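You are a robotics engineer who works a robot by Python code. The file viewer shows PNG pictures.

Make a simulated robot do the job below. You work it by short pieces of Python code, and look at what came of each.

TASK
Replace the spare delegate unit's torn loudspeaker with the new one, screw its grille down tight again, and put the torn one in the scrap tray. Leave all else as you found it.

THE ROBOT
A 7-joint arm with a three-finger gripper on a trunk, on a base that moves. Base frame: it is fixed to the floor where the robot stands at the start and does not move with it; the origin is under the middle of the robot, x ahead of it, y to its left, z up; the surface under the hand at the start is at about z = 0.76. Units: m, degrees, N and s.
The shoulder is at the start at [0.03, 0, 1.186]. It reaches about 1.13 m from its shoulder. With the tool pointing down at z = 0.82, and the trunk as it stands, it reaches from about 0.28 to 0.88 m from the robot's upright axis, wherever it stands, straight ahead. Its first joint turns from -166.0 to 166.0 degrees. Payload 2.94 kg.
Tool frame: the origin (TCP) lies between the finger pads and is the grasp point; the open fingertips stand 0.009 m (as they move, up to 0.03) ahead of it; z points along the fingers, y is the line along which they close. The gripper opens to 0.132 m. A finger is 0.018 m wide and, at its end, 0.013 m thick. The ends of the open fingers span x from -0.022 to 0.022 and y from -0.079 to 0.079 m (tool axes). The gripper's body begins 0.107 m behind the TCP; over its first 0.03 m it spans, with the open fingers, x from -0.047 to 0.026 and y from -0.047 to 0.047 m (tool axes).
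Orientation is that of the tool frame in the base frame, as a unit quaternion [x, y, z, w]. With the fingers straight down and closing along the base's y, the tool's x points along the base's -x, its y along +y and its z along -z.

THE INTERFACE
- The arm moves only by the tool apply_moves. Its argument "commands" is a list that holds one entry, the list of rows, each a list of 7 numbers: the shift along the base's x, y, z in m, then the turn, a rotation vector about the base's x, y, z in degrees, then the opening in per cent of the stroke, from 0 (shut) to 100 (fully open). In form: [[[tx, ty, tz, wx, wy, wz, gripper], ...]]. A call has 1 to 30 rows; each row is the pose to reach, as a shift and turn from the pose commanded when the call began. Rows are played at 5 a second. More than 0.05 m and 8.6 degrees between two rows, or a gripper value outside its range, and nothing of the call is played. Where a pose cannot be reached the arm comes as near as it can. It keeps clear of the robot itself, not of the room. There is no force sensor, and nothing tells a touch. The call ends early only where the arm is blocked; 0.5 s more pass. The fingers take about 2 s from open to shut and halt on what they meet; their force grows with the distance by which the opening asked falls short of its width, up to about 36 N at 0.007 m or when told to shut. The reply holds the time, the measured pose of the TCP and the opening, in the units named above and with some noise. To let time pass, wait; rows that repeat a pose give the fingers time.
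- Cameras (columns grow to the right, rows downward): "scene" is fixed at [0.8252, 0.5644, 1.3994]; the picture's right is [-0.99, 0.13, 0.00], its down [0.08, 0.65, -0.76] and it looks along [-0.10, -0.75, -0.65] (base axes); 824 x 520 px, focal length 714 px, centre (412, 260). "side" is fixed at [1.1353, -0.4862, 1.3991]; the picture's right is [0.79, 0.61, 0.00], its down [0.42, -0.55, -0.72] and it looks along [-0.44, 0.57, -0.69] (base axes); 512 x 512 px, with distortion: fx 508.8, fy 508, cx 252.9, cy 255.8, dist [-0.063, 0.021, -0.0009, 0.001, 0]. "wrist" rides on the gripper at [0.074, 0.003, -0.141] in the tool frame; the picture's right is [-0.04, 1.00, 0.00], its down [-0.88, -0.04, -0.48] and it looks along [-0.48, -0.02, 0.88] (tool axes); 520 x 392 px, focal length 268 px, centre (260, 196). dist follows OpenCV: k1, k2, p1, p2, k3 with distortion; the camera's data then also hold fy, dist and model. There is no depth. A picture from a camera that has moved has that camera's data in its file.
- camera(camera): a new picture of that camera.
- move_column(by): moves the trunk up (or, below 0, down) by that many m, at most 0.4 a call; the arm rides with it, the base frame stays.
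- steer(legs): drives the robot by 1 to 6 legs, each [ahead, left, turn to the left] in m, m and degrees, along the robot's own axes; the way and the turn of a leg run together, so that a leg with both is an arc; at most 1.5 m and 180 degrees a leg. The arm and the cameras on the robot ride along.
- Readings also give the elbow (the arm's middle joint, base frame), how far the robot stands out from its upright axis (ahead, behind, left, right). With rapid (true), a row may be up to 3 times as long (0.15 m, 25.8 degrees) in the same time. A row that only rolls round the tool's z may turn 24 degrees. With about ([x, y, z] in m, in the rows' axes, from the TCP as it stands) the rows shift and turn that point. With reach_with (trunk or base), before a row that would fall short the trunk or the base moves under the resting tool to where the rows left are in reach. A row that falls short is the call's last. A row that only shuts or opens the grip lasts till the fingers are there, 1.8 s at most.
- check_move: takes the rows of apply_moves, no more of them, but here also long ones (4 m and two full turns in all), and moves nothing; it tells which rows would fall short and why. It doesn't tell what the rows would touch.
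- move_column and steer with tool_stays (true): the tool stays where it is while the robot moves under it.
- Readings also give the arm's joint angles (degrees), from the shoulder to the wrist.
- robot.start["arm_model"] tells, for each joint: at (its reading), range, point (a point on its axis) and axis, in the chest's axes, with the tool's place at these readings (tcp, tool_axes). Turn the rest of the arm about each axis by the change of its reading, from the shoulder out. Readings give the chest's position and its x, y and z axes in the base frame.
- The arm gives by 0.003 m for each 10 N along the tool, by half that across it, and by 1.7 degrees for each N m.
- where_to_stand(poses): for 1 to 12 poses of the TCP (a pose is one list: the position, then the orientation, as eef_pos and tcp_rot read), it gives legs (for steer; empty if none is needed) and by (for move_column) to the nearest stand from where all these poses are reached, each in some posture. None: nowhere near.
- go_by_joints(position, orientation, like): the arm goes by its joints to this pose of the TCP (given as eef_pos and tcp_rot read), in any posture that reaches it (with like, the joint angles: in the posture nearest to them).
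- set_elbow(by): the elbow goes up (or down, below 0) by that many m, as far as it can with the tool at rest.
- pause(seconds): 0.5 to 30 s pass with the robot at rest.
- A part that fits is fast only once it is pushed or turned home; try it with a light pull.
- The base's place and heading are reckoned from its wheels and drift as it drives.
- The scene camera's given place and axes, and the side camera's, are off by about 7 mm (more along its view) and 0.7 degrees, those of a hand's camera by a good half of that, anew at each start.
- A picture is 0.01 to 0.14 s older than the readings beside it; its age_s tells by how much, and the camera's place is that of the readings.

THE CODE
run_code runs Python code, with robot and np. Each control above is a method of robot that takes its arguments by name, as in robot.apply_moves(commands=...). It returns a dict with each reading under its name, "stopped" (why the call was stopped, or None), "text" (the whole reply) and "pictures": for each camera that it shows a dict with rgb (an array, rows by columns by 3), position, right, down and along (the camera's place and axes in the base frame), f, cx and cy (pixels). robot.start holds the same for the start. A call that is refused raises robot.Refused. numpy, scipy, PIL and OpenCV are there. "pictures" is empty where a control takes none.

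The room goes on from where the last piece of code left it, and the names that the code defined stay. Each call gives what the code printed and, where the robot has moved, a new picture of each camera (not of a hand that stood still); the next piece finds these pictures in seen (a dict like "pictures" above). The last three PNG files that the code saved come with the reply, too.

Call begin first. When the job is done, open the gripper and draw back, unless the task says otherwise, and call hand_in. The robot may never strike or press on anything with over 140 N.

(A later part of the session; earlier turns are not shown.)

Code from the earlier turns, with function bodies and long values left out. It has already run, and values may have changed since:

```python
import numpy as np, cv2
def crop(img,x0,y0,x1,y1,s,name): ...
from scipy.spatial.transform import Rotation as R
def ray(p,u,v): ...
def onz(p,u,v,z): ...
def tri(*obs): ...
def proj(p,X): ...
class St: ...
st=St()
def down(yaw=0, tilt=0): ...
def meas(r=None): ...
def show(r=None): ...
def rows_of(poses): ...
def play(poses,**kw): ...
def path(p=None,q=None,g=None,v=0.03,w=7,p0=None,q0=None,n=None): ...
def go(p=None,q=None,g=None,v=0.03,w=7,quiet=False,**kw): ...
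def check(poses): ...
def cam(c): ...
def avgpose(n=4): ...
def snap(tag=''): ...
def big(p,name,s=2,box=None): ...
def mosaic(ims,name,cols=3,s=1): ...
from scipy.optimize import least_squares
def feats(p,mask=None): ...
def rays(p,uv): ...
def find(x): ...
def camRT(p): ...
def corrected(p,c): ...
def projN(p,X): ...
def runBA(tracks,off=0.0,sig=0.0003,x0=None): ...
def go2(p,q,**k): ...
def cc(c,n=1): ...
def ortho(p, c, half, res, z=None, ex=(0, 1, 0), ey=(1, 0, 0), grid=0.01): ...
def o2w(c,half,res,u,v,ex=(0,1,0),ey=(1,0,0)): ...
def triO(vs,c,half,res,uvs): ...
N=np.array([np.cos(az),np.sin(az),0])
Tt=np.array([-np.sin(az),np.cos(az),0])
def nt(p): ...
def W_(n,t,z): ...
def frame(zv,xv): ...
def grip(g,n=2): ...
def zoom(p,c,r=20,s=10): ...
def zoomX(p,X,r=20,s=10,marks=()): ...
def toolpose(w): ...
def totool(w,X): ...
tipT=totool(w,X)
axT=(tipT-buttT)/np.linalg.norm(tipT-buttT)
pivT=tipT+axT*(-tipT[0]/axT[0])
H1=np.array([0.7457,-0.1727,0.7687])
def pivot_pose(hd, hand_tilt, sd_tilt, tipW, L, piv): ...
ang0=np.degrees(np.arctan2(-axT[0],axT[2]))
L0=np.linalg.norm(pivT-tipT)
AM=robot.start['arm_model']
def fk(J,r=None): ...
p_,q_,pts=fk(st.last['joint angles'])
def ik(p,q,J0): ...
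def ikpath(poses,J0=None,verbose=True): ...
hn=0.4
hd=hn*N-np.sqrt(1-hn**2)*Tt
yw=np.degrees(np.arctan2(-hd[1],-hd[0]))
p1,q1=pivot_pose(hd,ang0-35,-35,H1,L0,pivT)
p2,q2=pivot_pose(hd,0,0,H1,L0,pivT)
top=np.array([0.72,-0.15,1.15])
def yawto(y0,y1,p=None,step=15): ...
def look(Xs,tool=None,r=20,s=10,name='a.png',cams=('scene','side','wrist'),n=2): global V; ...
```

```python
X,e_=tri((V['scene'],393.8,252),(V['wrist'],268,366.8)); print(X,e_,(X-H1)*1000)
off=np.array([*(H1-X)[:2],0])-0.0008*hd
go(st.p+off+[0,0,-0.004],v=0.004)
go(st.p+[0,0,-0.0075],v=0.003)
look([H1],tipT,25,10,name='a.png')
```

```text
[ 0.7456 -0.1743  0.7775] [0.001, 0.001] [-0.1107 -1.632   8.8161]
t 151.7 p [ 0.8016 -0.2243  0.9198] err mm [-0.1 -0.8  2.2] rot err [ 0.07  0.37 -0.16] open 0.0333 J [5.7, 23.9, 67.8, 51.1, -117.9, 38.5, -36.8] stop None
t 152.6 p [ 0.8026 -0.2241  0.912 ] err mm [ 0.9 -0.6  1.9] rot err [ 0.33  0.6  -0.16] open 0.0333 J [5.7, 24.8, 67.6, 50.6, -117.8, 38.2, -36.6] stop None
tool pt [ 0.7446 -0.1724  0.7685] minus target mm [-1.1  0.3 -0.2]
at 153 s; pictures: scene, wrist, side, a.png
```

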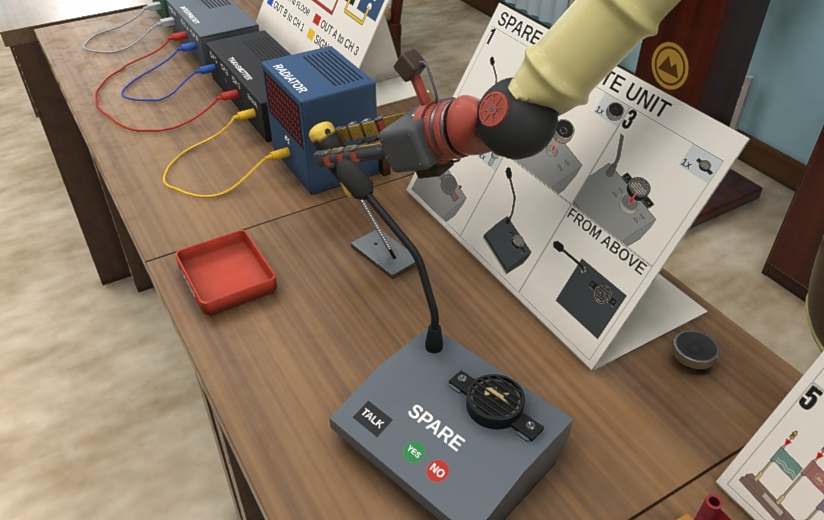

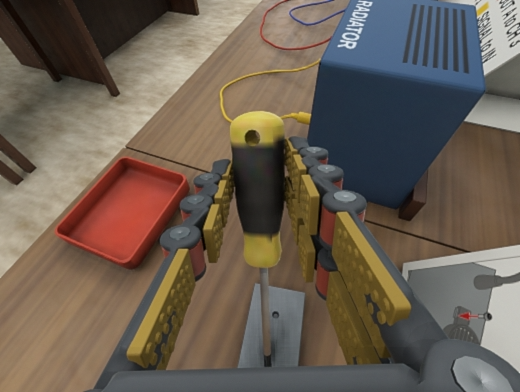

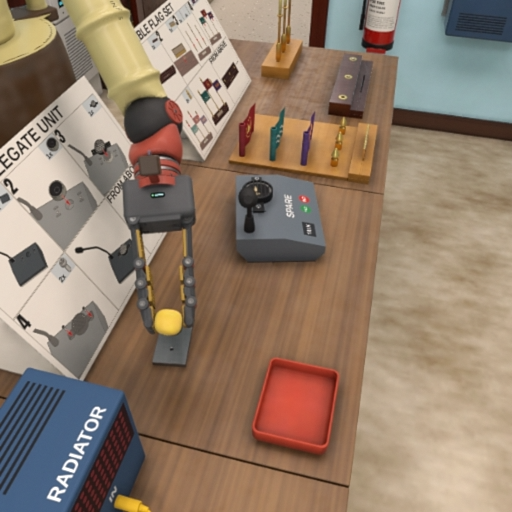

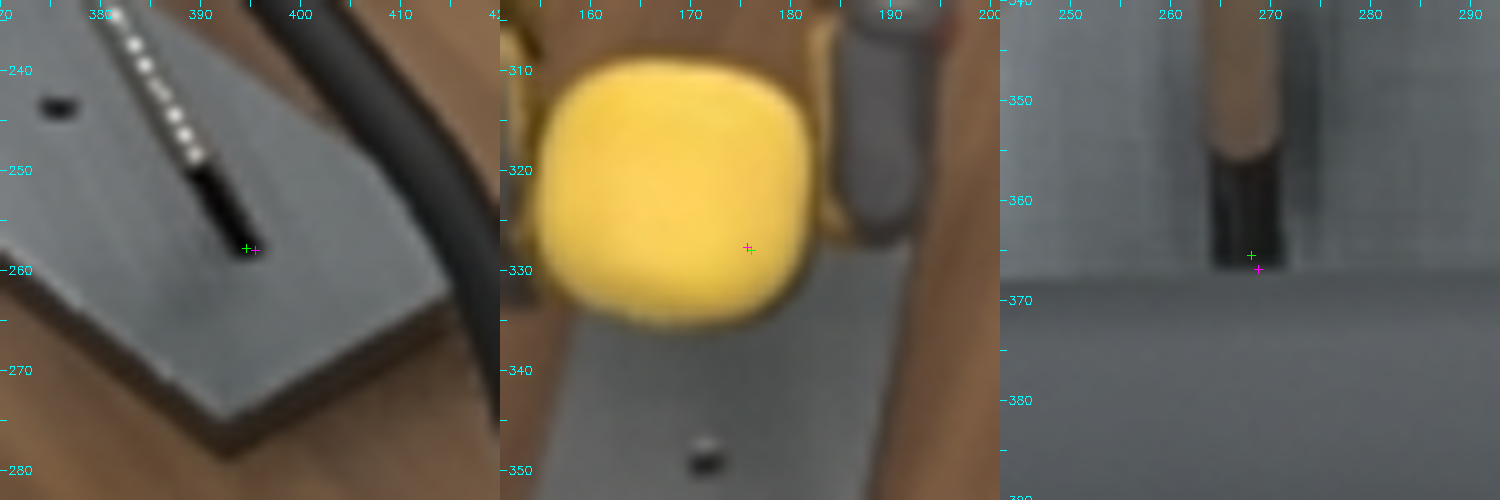

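```python
dsd=st.R.apply(axT)
go(st.p+0.002*dsd+[0,0,-0.0005],v=0.002)
grip(22.5,4)
pv=dict(hand=ang0-35,sd=-35,L=L0,piv=pivT.copy())
pv['tip']=st.p+st.R.apply(tipT)
def swivel(hand,sd,dL=0,step=3):
    n=max(1,int(np.ceil(max(abs(hand-pv['hand']),abs(sd-pv['sd']))/step)))
    ps=[(*pivot_pose(hd,pv['hand']+(hand-pv['hand'])*k/n,pv['sd']+(sd-pv['sd'])*k/n,pv['tip'],pv['L']+dL*k/n,pv['piv']),st.g) for k in range(1,n+1)]
    play(ps); pv.update(hand=hand,sd=sd,L=pv['L']+dL); show()
swivel(pv['hand']-12,-32,-0.001)
look([H1],None,25,10,name='a.png'); big(V['wrist'],'b.png')
```

```text
t 153.2 p [ 0.8019 -0.2228  0.9109] err mm [ 1.  -0.1  2.9] rot err [ 0.33  0.6  -0.16] open 0.034 J [5.7, 24.8, 67.7, 50.6, -117.9, 38.3, -36.4] stop None
t 154.2 p [ 0.8013 -0.2242  0.9106] err mm [ 0.4 -1.5  2.6] rot err [-0.21  0.2  -0.26] open 0.0332 J [5.6, 25.0, 68.0, 50.3, -118.4, 39.0, -35.9] stop None
t 156.1 p [ 0.7957 -0.219   0.9156] err mm [-0.9  0.2  0.2] rot err [-0.01  0.28  0.2 ] open 0.0332 J [7.1, 24.8, 57.3, 58.9, -101.9, 28.2, -52.0] stop None
at 156 s; pictures: scene, wrist, side, a.png, b.png
```

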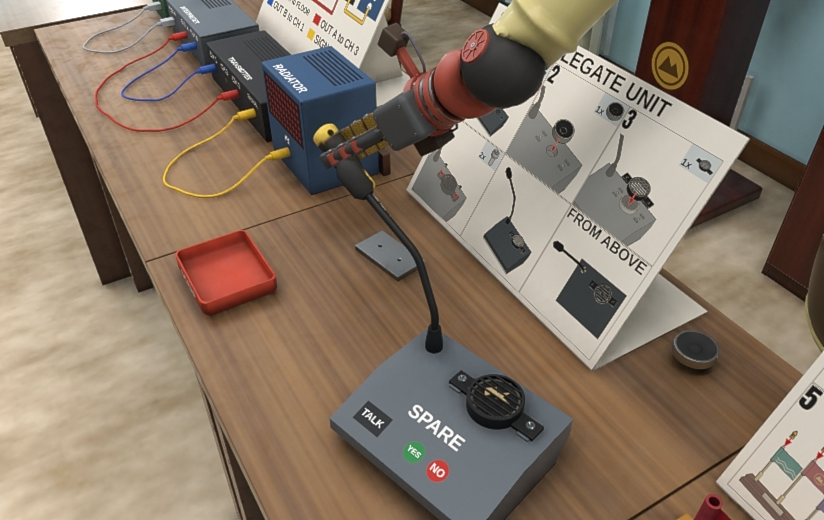

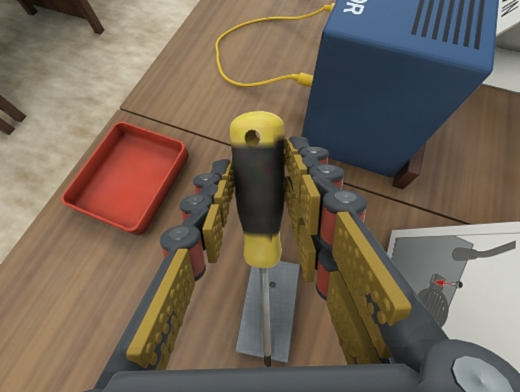

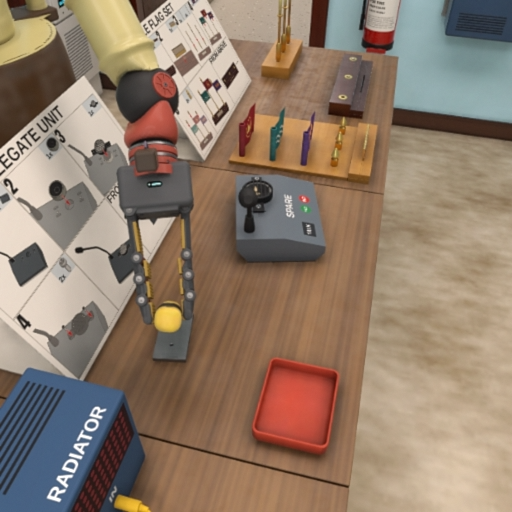

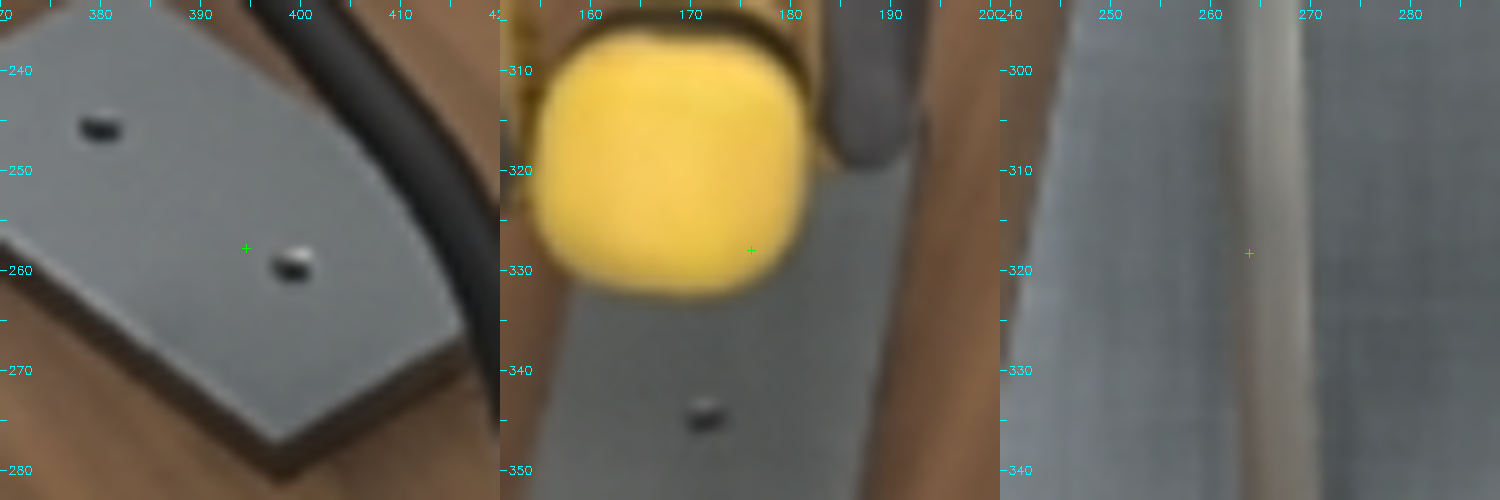

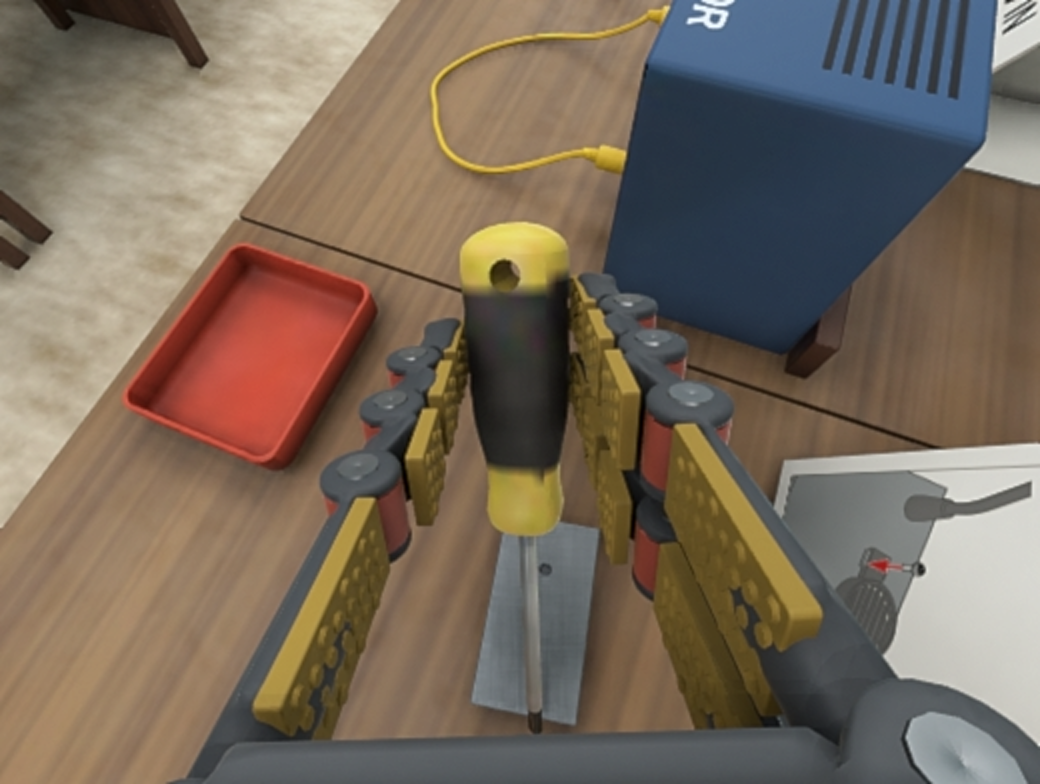

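```python
go(st.p+[0,0,0.03],v=0.015,quiet=True)
hn=0.25; hd=hn*N-np.sqrt(1-hn**2)*Tt
tipW=W_(0.625,-0.56,0.761)
p1,q1=pivot_pose(hd,ang0-8,-8,tipW,L0,pivT)
print(nt(p1))
_=ikpath([(p1+[0,0,0.04],q1),(p1,q1),pivot_pose(hd,90,8,tipW,L0,pivT),pivot_pose(hd,60,8,tipW,L0,pivT),pivot_pose(hd,30,8,tipW,L0,pivT),pivot_pose(hd,8,8,tipW,L0,pivT)])
go(p1+[0,0,0.05],q1,v=0.015,w=4)
```

```text
[ 0.6263 -0.563   0.9253]
[   6.   35.   68.   42. -128.   68.  -26.] elbow [ 0.33 -0.18  1.28] wrist [ 0.56 -0.3   0.96] err 0.0
[   6.   41.   67.   39. -129.   69.  -25.] elbow [ 0.33 -0.18  1.25] wrist [ 0.56 -0.3   0.92] err 0.0
[   2.   37.   70.   43. -126.   72.  -23.] elbow [ 0.33 -0.16  1.26] wrist [ 0.55 -0.26  0.93] err 0.0
[   5.   24.   61.   58. -105.   41.  -42.] elbow [ 0.31 -0.16  1.37] wrist [ 0.56 -0.3   1.07] err 0.0
[  12.   35.   31.   68.  -42.   29. -105.] elbow [ 0.32 -0.21  1.43] wrist [ 0.58 -0.4   1.17] err 0.0
[  17.   47.   19.   56.   -6.   51. -141.] elbow [ 0.32 -0.26  1.4 ] wrist [ 0.61 -0.5   1.21] err 0.0
t 160.4 p [ 0.7944 -0.2758  0.9756] err mm [-1.6 -0.9  0.3] rot err [ 0.01  0.33 -0.11] open 0.0332 J [6.0, 32.0, 70.1, 42.8, -127.9, 67.2, -26.9] stop None
at 160 s; pictures: scene, wrist, side
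```

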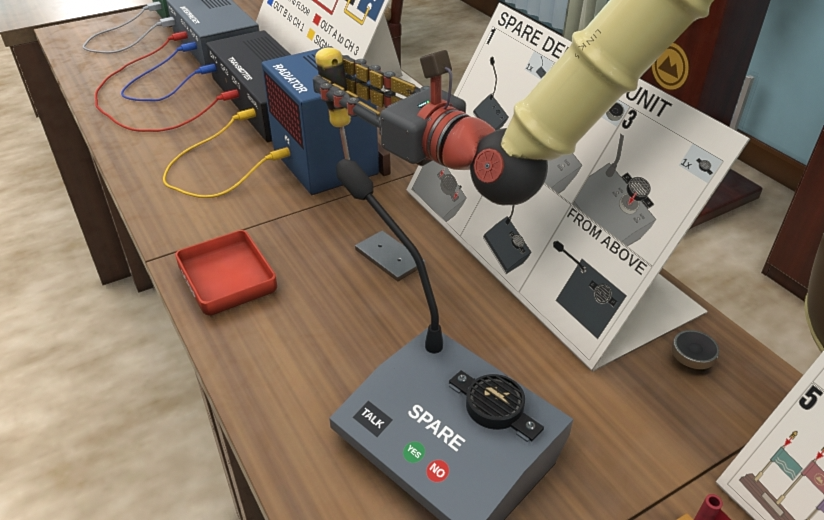

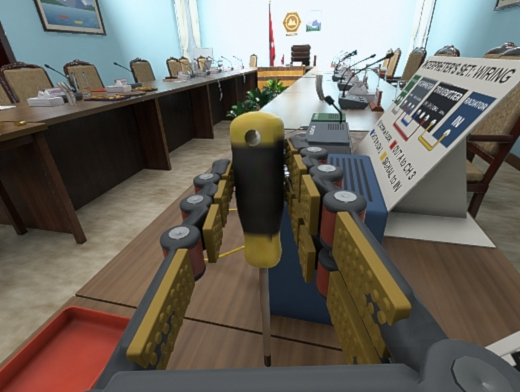

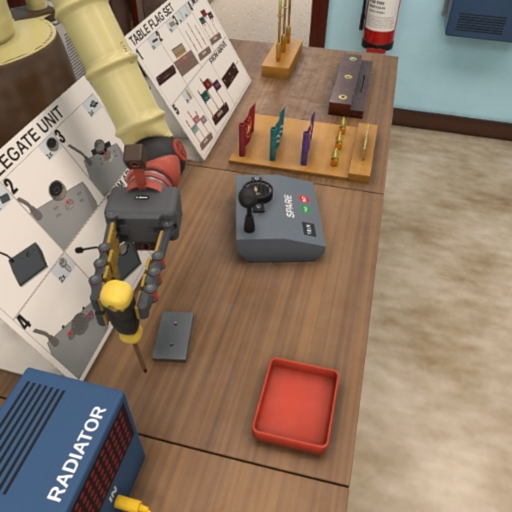

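```python
go(p1+[0,0,0.006],q1,v=0.012)
go(p1+[0,0,-0.003],q1,v=0.003)
look([tipW],tipT,25,10,name=None)
pv=dict(hand=ang0-8,sd=-8,L=L0-0.003,piv=pivT.copy(),tip=tipW)
swivel(pv['hand']-2,6,-0.002,step=2)
look([tipW],tipT,25,10,name='a.png'); big(V['wrist'],'b.png')
```

```text
t 161.6 p [ 0.795  -0.2743  0.9351] err mm [-1.   0.6  3.8] rot err [ 0.08  0.29 -0.04] open 0.0332 J [5.9, 38.2, 69.0, 39.8, -128.5, 68.4, -25.2] stop None
t 163.3 p [ 0.7958 -0.2747  0.924 ] err mm [-0.2  0.2  1.7] rot err [ 0.04  0.4  -0.07] open 0.0332 J [6.0, 40.0, 68.4, 38.9, -128.6, 68.5, -25.0] stop None
tool pt [ 0.7935 -0.2734  0.76  ] minus target mm [-0.2 -0.7 -1. ]
t 165.0 p [ 0.772  -0.2426  0.9238] err mm [0.3 0.6 2.1] rot err [-0.21 -0.12  0.18] open 0.0332 J [3.1, 35.1, 71.6, 43.2, -126.2, 69.8, -23.6] stop None
tool pt [ 0.765  -0.2382  0.76  ] minus target mm [-28.7  34.5  -1. ]
at 165 s; pictures: scene, wrist, side, a.png, b.png
```

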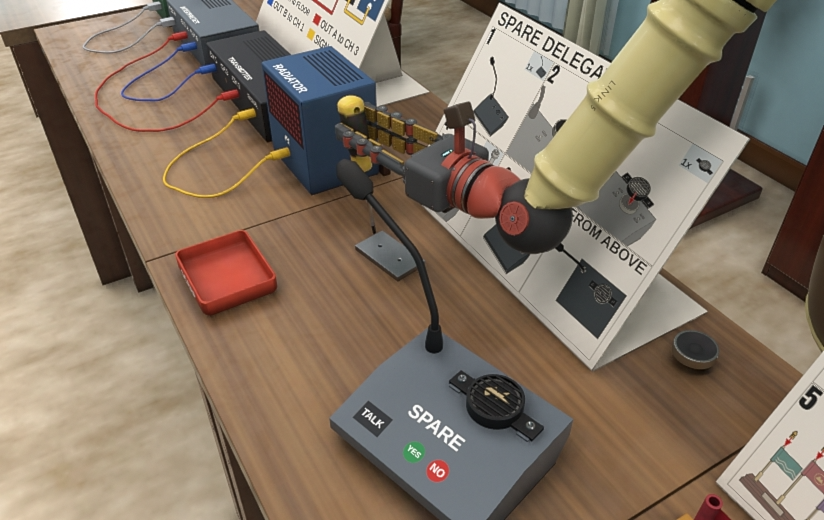

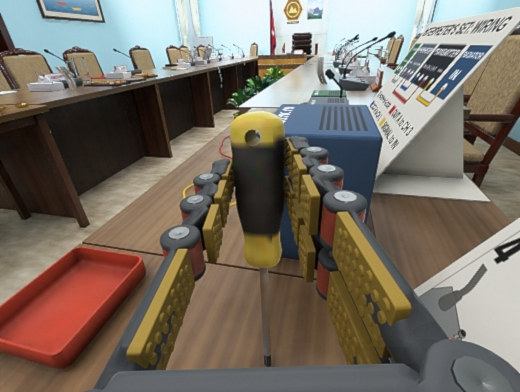

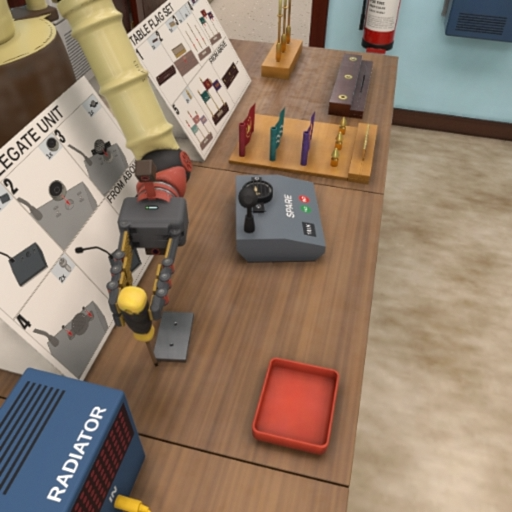

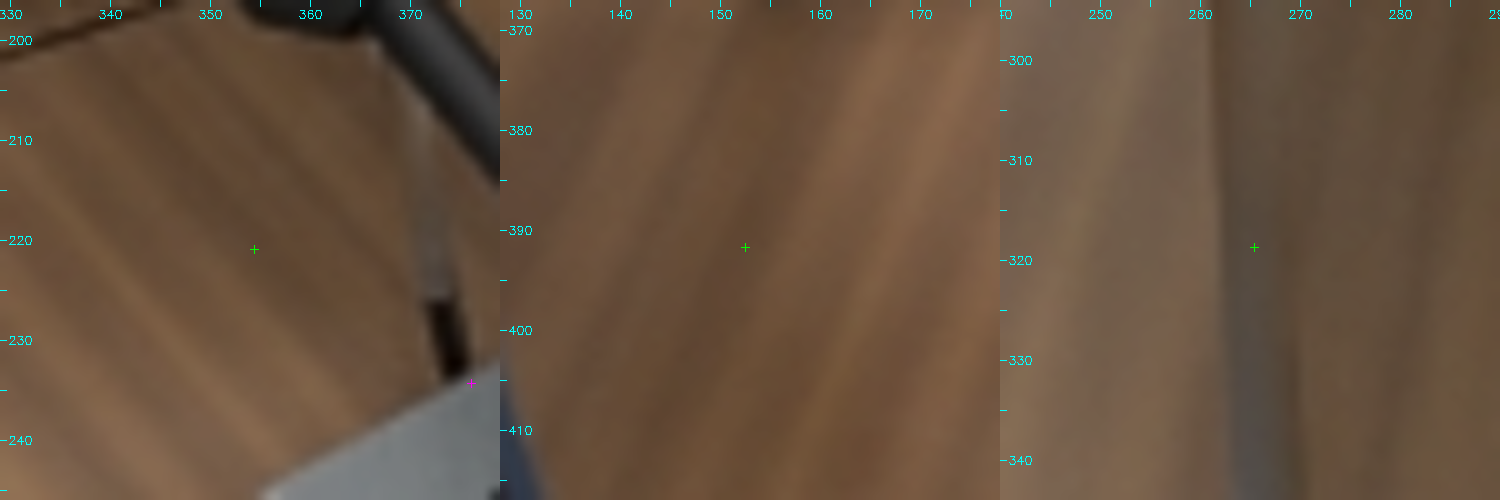

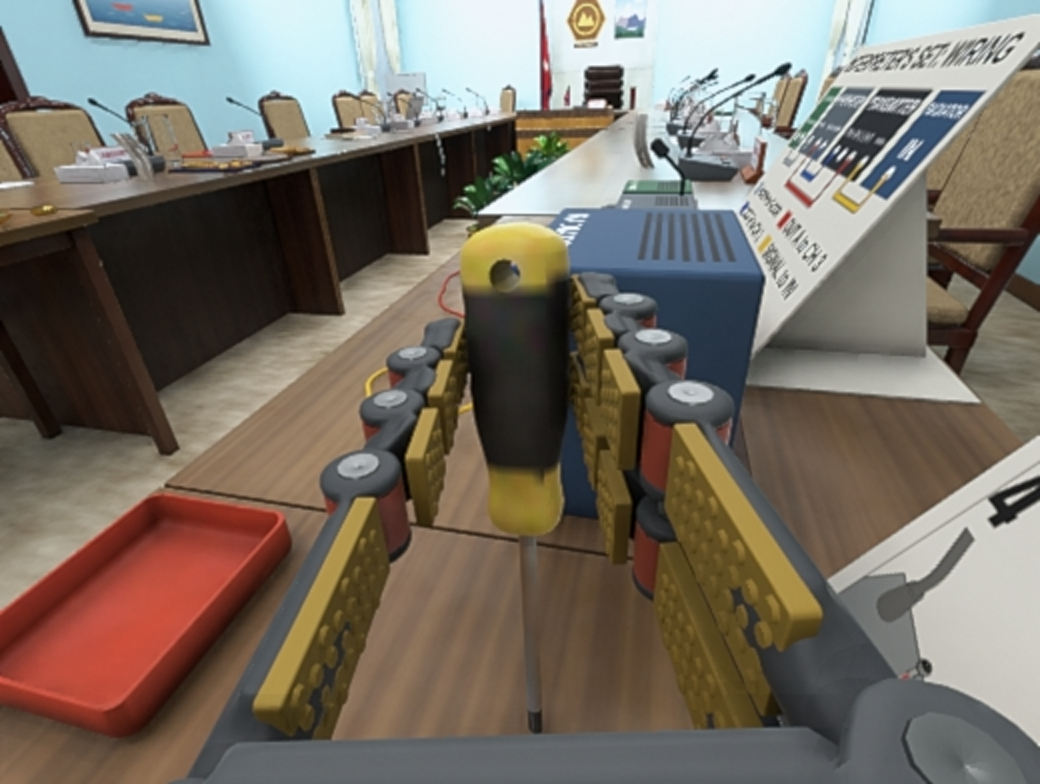

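```python
p,q=toolpose(V['wrist']); tw=p+q.apply(tipT)
mosaic([zoomX(V[c],tw,20,12,[(tw,(255,0,255))]) for c in ('scene','side','wrist')],'a.png')
print(st.p+st.R.apply(tipT),tw)
```

```text
[ 0.7656 -0.2366  0.7576] [ 0.765  -0.2382  0.76  ]
at 165 s; pictures: a.png
```

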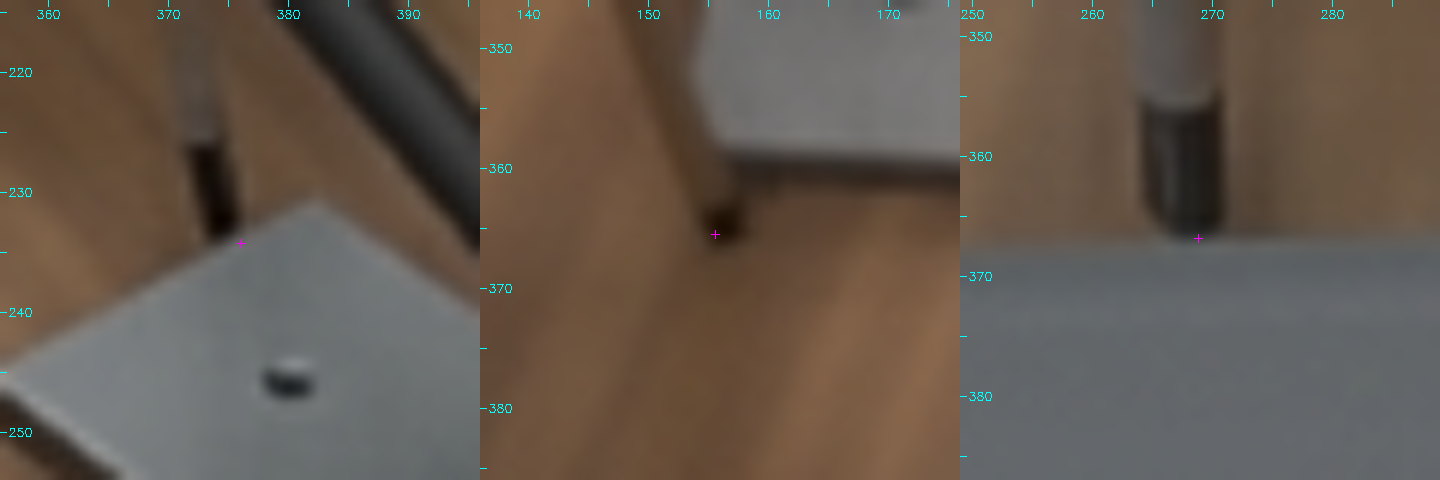

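```python
go(st.p+[0,0,0.012],v=0.006,quiet=True)
tipW=W_(0.63,-0.565,0.761)
p1,q1=pivot_pose(hd,ang0-3,-3,tipW,L0,pivT)
go(p1+[0,0,0.012],q1,v=0.015,w=3)
go(p1+[0,0,0.002],q1,v=0.004)
w0=cam('wrist')['rgb']
def inhand_shift(a,b,box=(232,105,285,160)):
    x0,y0,x1,y1=box
    ga=cv2.cvtColor(a,cv2.COLOR_RGB2GRAY).astype(np.float32); gb=cv2.cvtColor(b,cv2.COLOR_RGB2GRAY).astype(np.float32)
    t=ga[y0:y1,x0:x1]; m=cv2.matchTemplate(gb[y0-12:y1+12,x0-12:x1+12],t,cv2.TM_CCOEFF_NORMED)
    j,i=np.unravel_index(m.argmax(),m.shape)
    def sub(a,b,c): return 0.5*(a-c)/(a-2*b+c)
    dx=i-12+(sub(*m[j,i-1:i+2]) if 0<i<24 else 0); dy=j-12+(sub(*m[j-1:j+2,i]) if 0<j<24 else 0)
    return round(float(dx),2),round(float(dy),2),round(float(m.max()),3)
for dz in (0,-0.002,-0.004,-0.006,-0.008):
    go(p1+[0,0,dz],q1,quiet=True); robot.pause(seconds=0.5); w=cc('wrist'); p,q=toolpose(w)
    print(dz,'tip',p+q.apply(tipT),'tcp err',((p-st.p)*1000).round(1),np.degrees((q*st.R.inv()).as_rotvec()).round(2),inhand_shift(w0,w['rgb'],(238,122,278,160)),st.last['opening'])
```

```text
t 167.2 p [ 0.793  -0.2669  0.9389] err mm [-0.8 -0.7  2. ] rot err [-0.13 -0.22 -0.18] open 0.0332 J [5.2, 39.7, 69.0, 38.7, -130.1, 73.8, -24.2] stop None
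t 168.0 p [ 0.7942 -0.2658  0.9273] err mm [0.4 0.4 0.4] rot err [ 0.05 -0.03 -0.07] open 0.0332 J [5.2, 41.5, 68.5, 37.9, -130.1, 74.1, -23.9] stop None
0 tip [ 0.7996 -0.2776  0.7635] tcp err [-0.4 -2.1  2.5] [ 0.02 -0.04 -0.16] (-0.01, -0.0, 0.999) 0.0332
-0.002 tip [ 0.7996 -0.2774  0.7605] tcp err [-0.  -1.9  1.6] [ 0.02  0.06 -0.24] (0.0, -0.01, 1.0) 0.0332
-0.004 tip [ 0.7997 -0.2765  0.759 ] tcp err [-0.2 -0.8  2. ] [-0.06 -0.03 -0.21] (-0.04, -0.05, 0.996) 0.0332
-0.006 tip [ 0.8003 -0.2773  0.7593] tcp err [ 0.2 -1.1  4.2] [-0.2  -0.07 -0.31] (0.02, -0.02, 0.999) 0.0332
-0.008 tip [ 0.8015 -0.2786  0.7603] tcp err [ 1.  -2.1  7.2] [-0.3  -0.25 -0.28] (-0.16, -0.24, 0.995) 0.0332
at 173 s; pictures: scene, wrist, side
```

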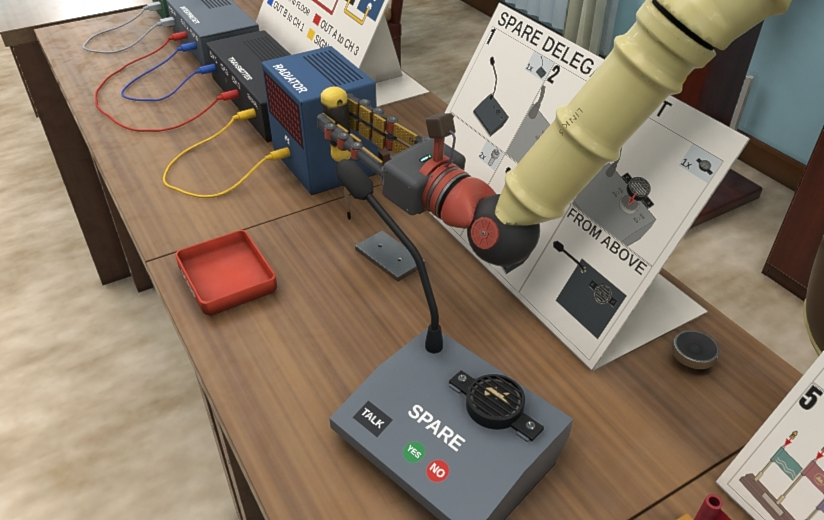

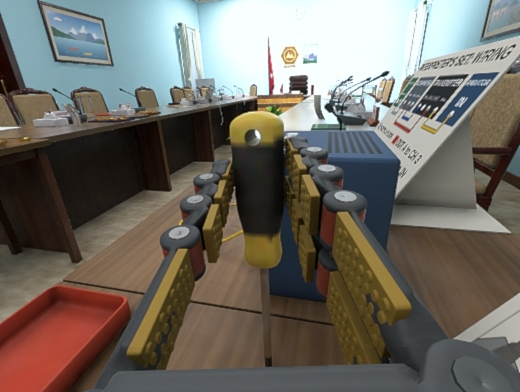

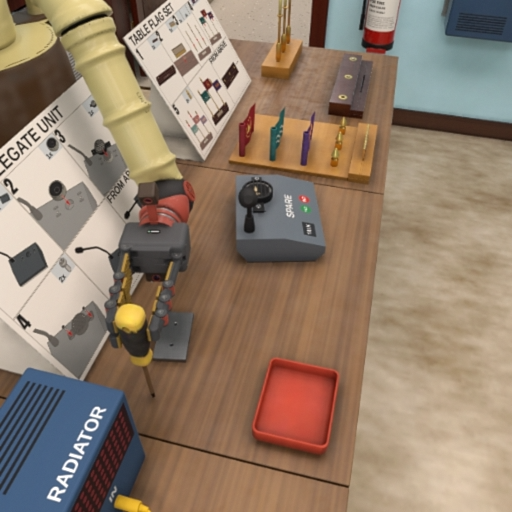

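```python
pv=dict(hand=ang0-3,sd=-3,L=L0,piv=pivT.copy(),tip=tipW+[0,0,-0.008])
swivel(pv['hand']-6,4,-0.001,step=1.5)
look([tipW],tipT,25,10,name='a.png'); big(V['wrist'],'b.png')
```

```text
t 174.1 p [ 0.7831 -0.2512  0.9245] err mm [ 1.6 -1.1  6.7] rot err [-0.93 -0.39 -0.18] open 0.033 J [3.8, 36.9, 69.7, 42.0, -126.8, 70.5, -24.7] stop None
tool pt [ 0.7785 -0.251   0.7606] minus target mm [-21.7  24.4  -0.4]
at 174 s; pictures: scene, wrist, side, a.png, b.png
```

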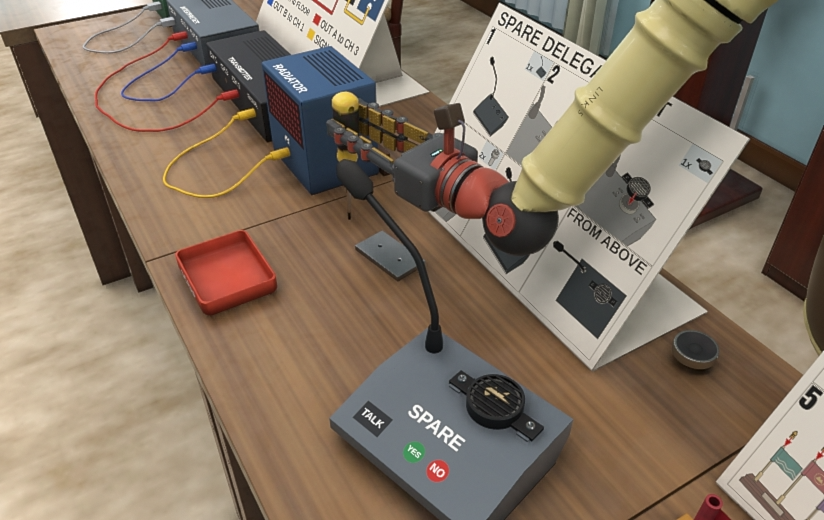

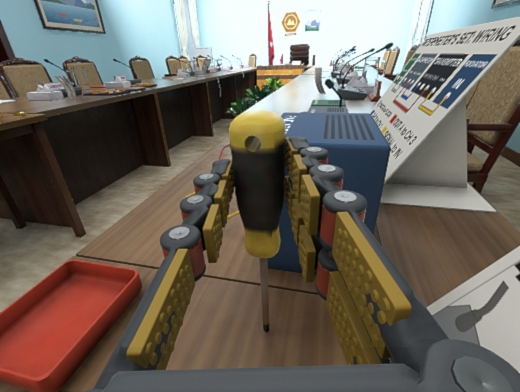

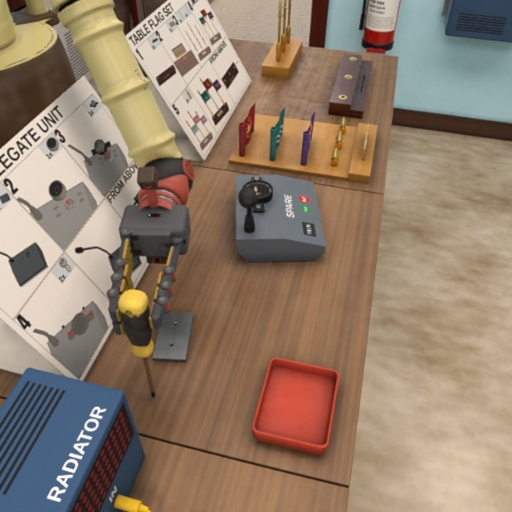

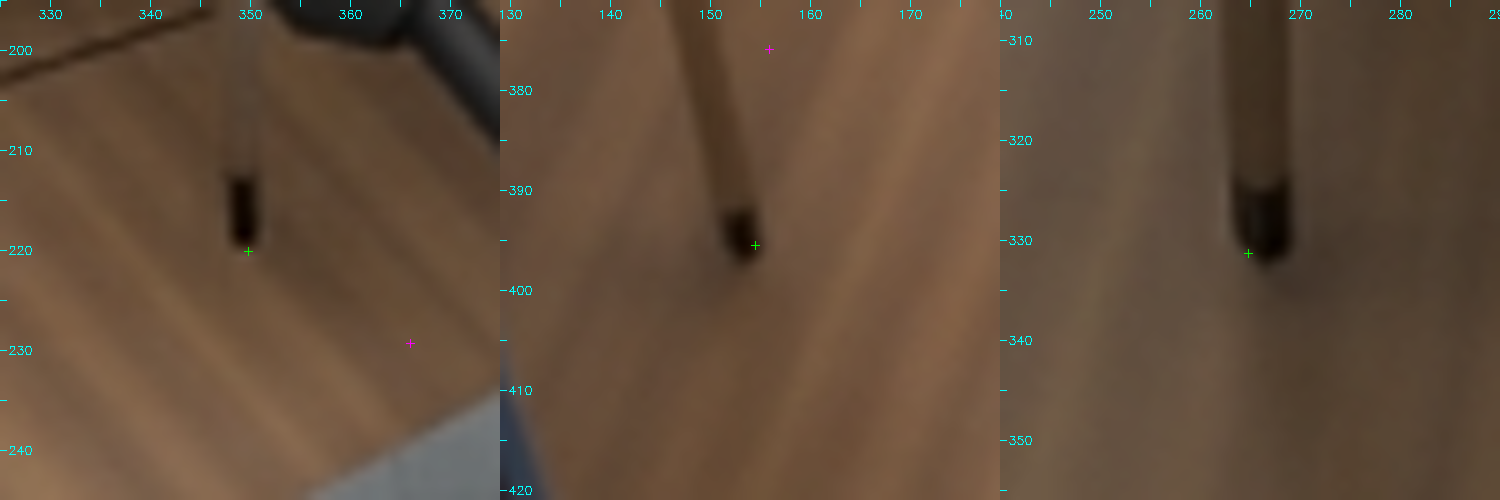

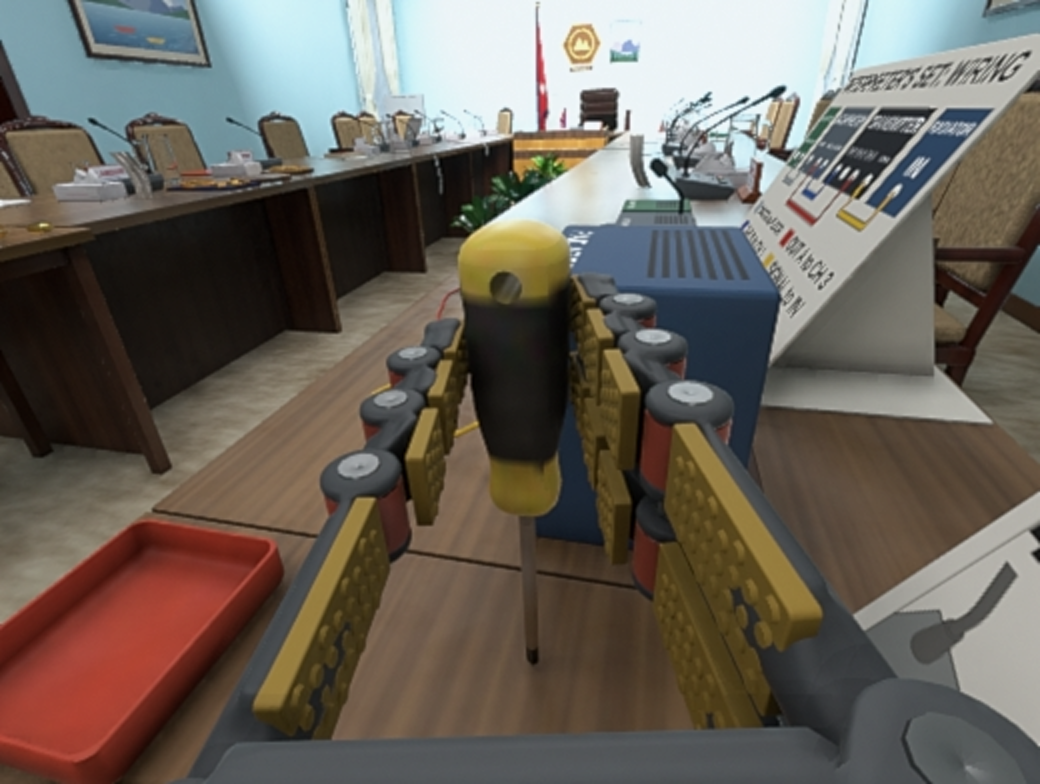

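```python
def yellow_blobs(p,Xc,r=45):
    c=proj(p,Xc); x0,y0=int(c[0])-r,int(c[1])-r; x0=max(x0,0);y0=max(y0,0)
    a=p['rgb'][y0:y0+2*r,x0:x0+2*r]; h=cv2.cvtColor(a,cv2.COLOR_RGB2HSV)
    return h
def overlay(p,A,B,r=70,s=4):
    A=np.array(A);B=np.array(B); ax=(B-A)/np.linalg.norm(B-A)
    im,(x0,y0,s)=zoom(p,proj(p,A+0.13*ax),r,s)
    view=(A+B)/2-p['position']; sd_=np.cross(ax,view); sd_/=np.linalg.norm(sd_)
    prof=[(0,0),(0.004,0.003),(0.099,0.003),(0.100,0.010),(0.108,0.0135),(0.124,0.0125),(0.145,0.016),(0.194,0.0165),(0.203,0.012),(0.206,0)]
    for sg in (1,-1):
        pts=np.array([(proj(p,A+ax*a+sg*b*sd_)-[x0,y0])*s for a,b in prof]).round().astype(np.int32)
        cv2.polylines(im,[pts],False,(0,255,0),1)
    return im
tipR=tri((V['scene'],349.5,220),(V['side'],153.8,397.2),(V['wrist'],266.5,332.3)); print(tipR); tipR=tipR[0]
def showsd(tipR,piv,name='a.png'):
    p,q=toolpose(V['wrist']); c=p+q.apply(piv); B=tipR+(c-tipR)/np.linalg.norm(c-tipR)*0.206
    a_=q.inv().apply(tipR-c); print('L',np.linalg.norm(c-tipR),'offset deg',np.degrees(np.arctan2(-a_[0],a_[2])),'y',a_[1])
    mosaic([overlay(V['scene'],tipR,B,90,3),overlay(V['side'],tipR,B,90,3),overlay(V['wrist'],tipR,B,135,2)],name)
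swivel(70,5,-0.001,step=2)
look([tipW],None,name=None); showsd(tipR,pivT)
```

```text
(array([ 0.8001, -0.2772,  0.7589]), [0.0008, 0.0002, 0.0009])
t 176.4 p [ 0.7821 -0.2478  0.9293] err mm [1.6 1.  6.1] rot err [-1.05 -0.02 -0.25] open 0.033 J [4.5, 26.6, 65.5, 52.0, -114.0, 50.8, -34.9] stop None
L 0.165267164521341 offset deg 66.12264230180037 y 0.0004123286051476198
at 176 s; pictures: scene, wrist, side, a.png
```

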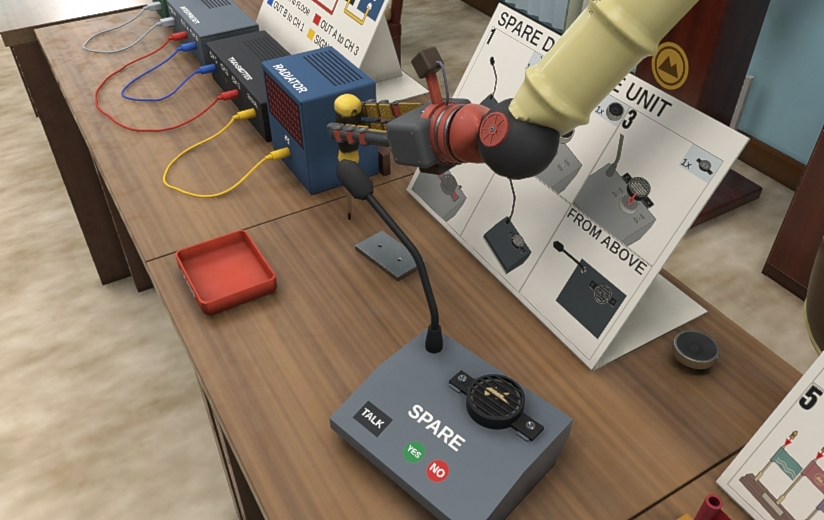

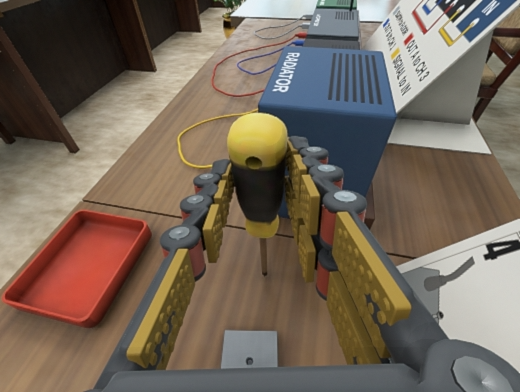

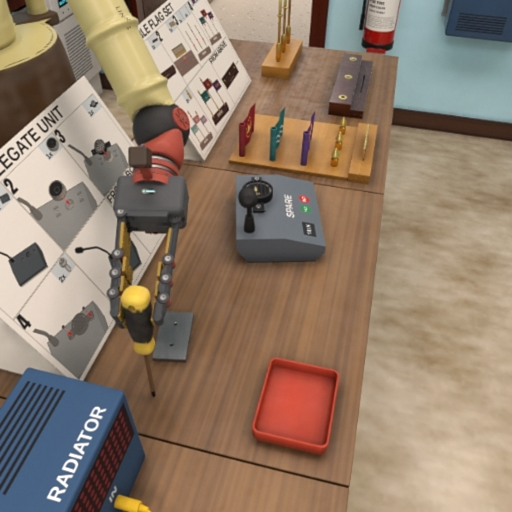

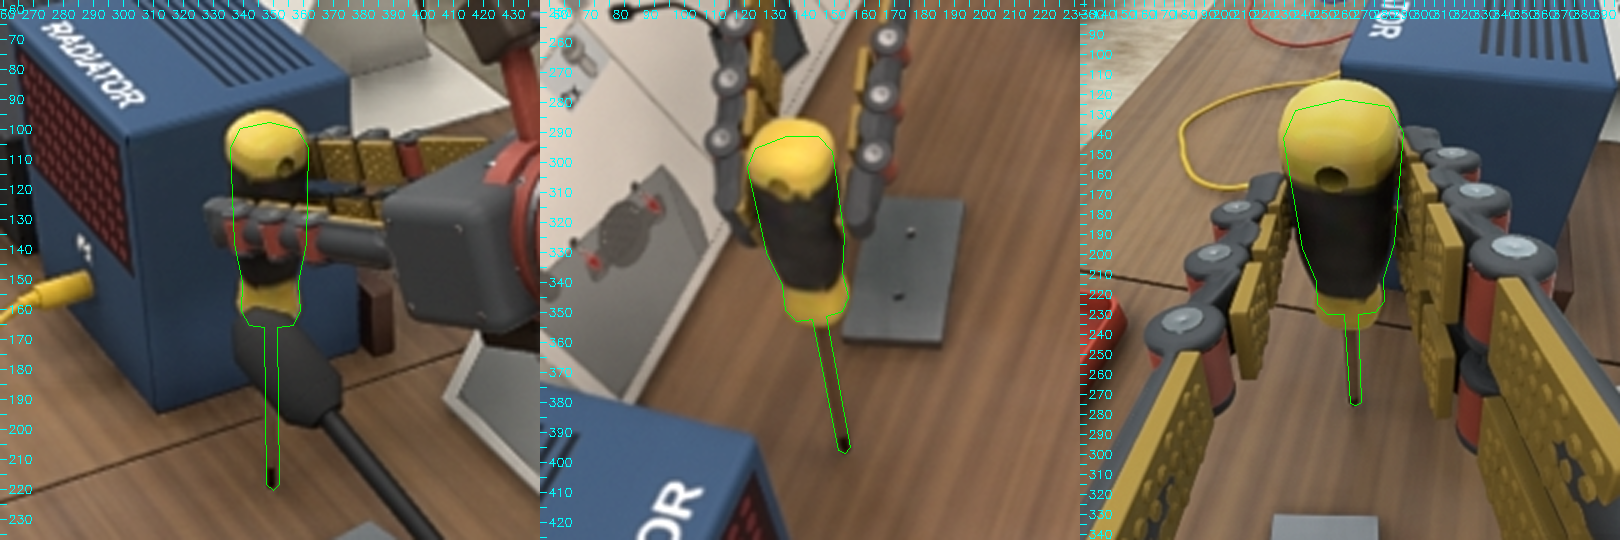

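```python
swivel(40,5,-0.002,step=2)
look([tipW],None,name=None); showsd(tipR,pivT)
```

```text
t 179.6 p [ 0.7853 -0.2524  0.9355] err mm [1.1 1.2 5.8] rot err [-0.63 -0.16 -0.11] open 0.0324 J [10.0, 31.2, 38.1, 67.1, -68.4, 28.4, -79.3] stop None
L 0.16278749773835563 offset deg 35.38078743707874 y 0.0012186646329703998
at 180 s; pictures: scene, wrist, side, a.png
```

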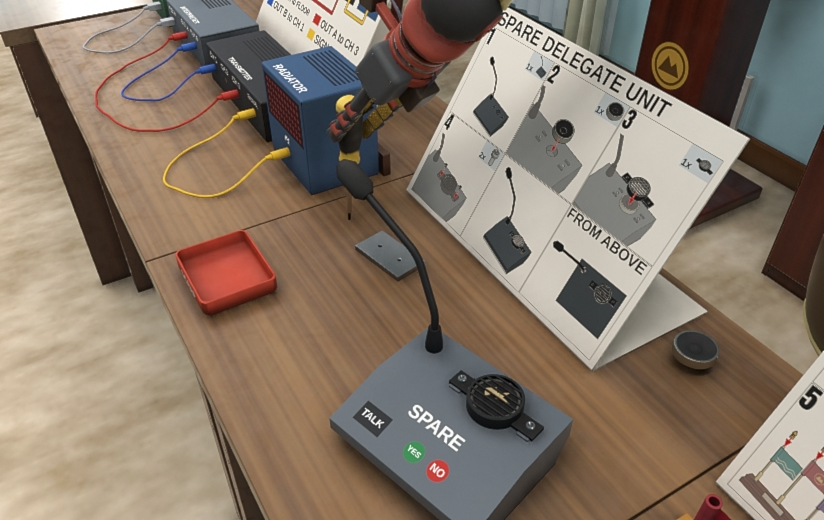

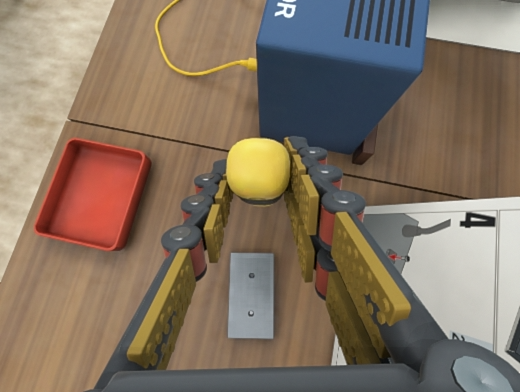

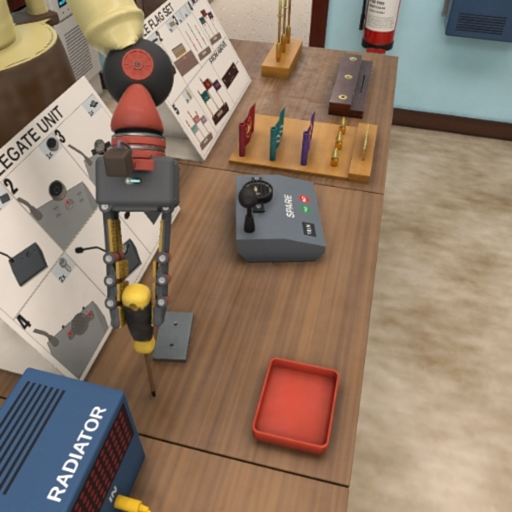

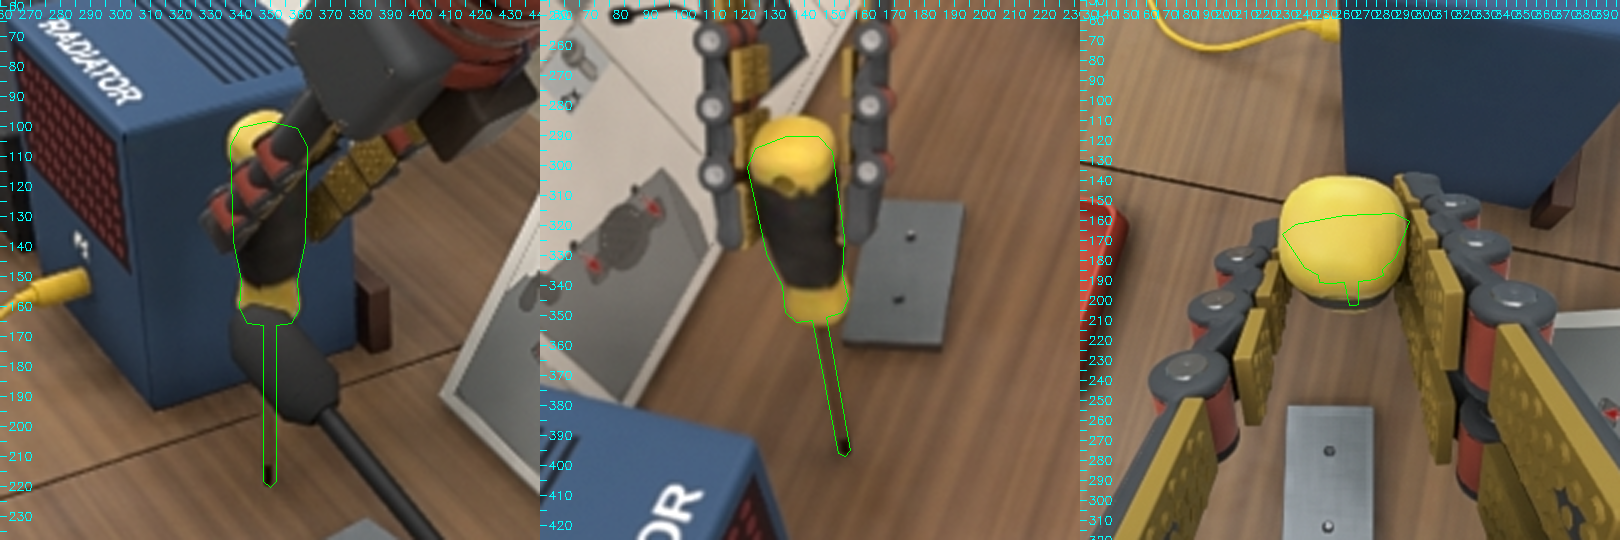

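```python
swivel(20,5,-0.002,step=2)
look([tipW],None,name=None); showsd(tipR,pivT)
```

```text
t 182.1 p [ 0.7877 -0.2613  0.9363] err mm [-0.3 -2.8  5.2] rot err [-0.2  -0.21 -0.19] open 0.0316 J [15.0, 43.5, 17.6, 67.0, -20.3, 37.0, -127.5] stop None
L 0.15920792757199917 offset deg 15.678578421958631 y 6.148909014123763e-05
at 182 s; pictures: scene, wrist, side, a.png
```

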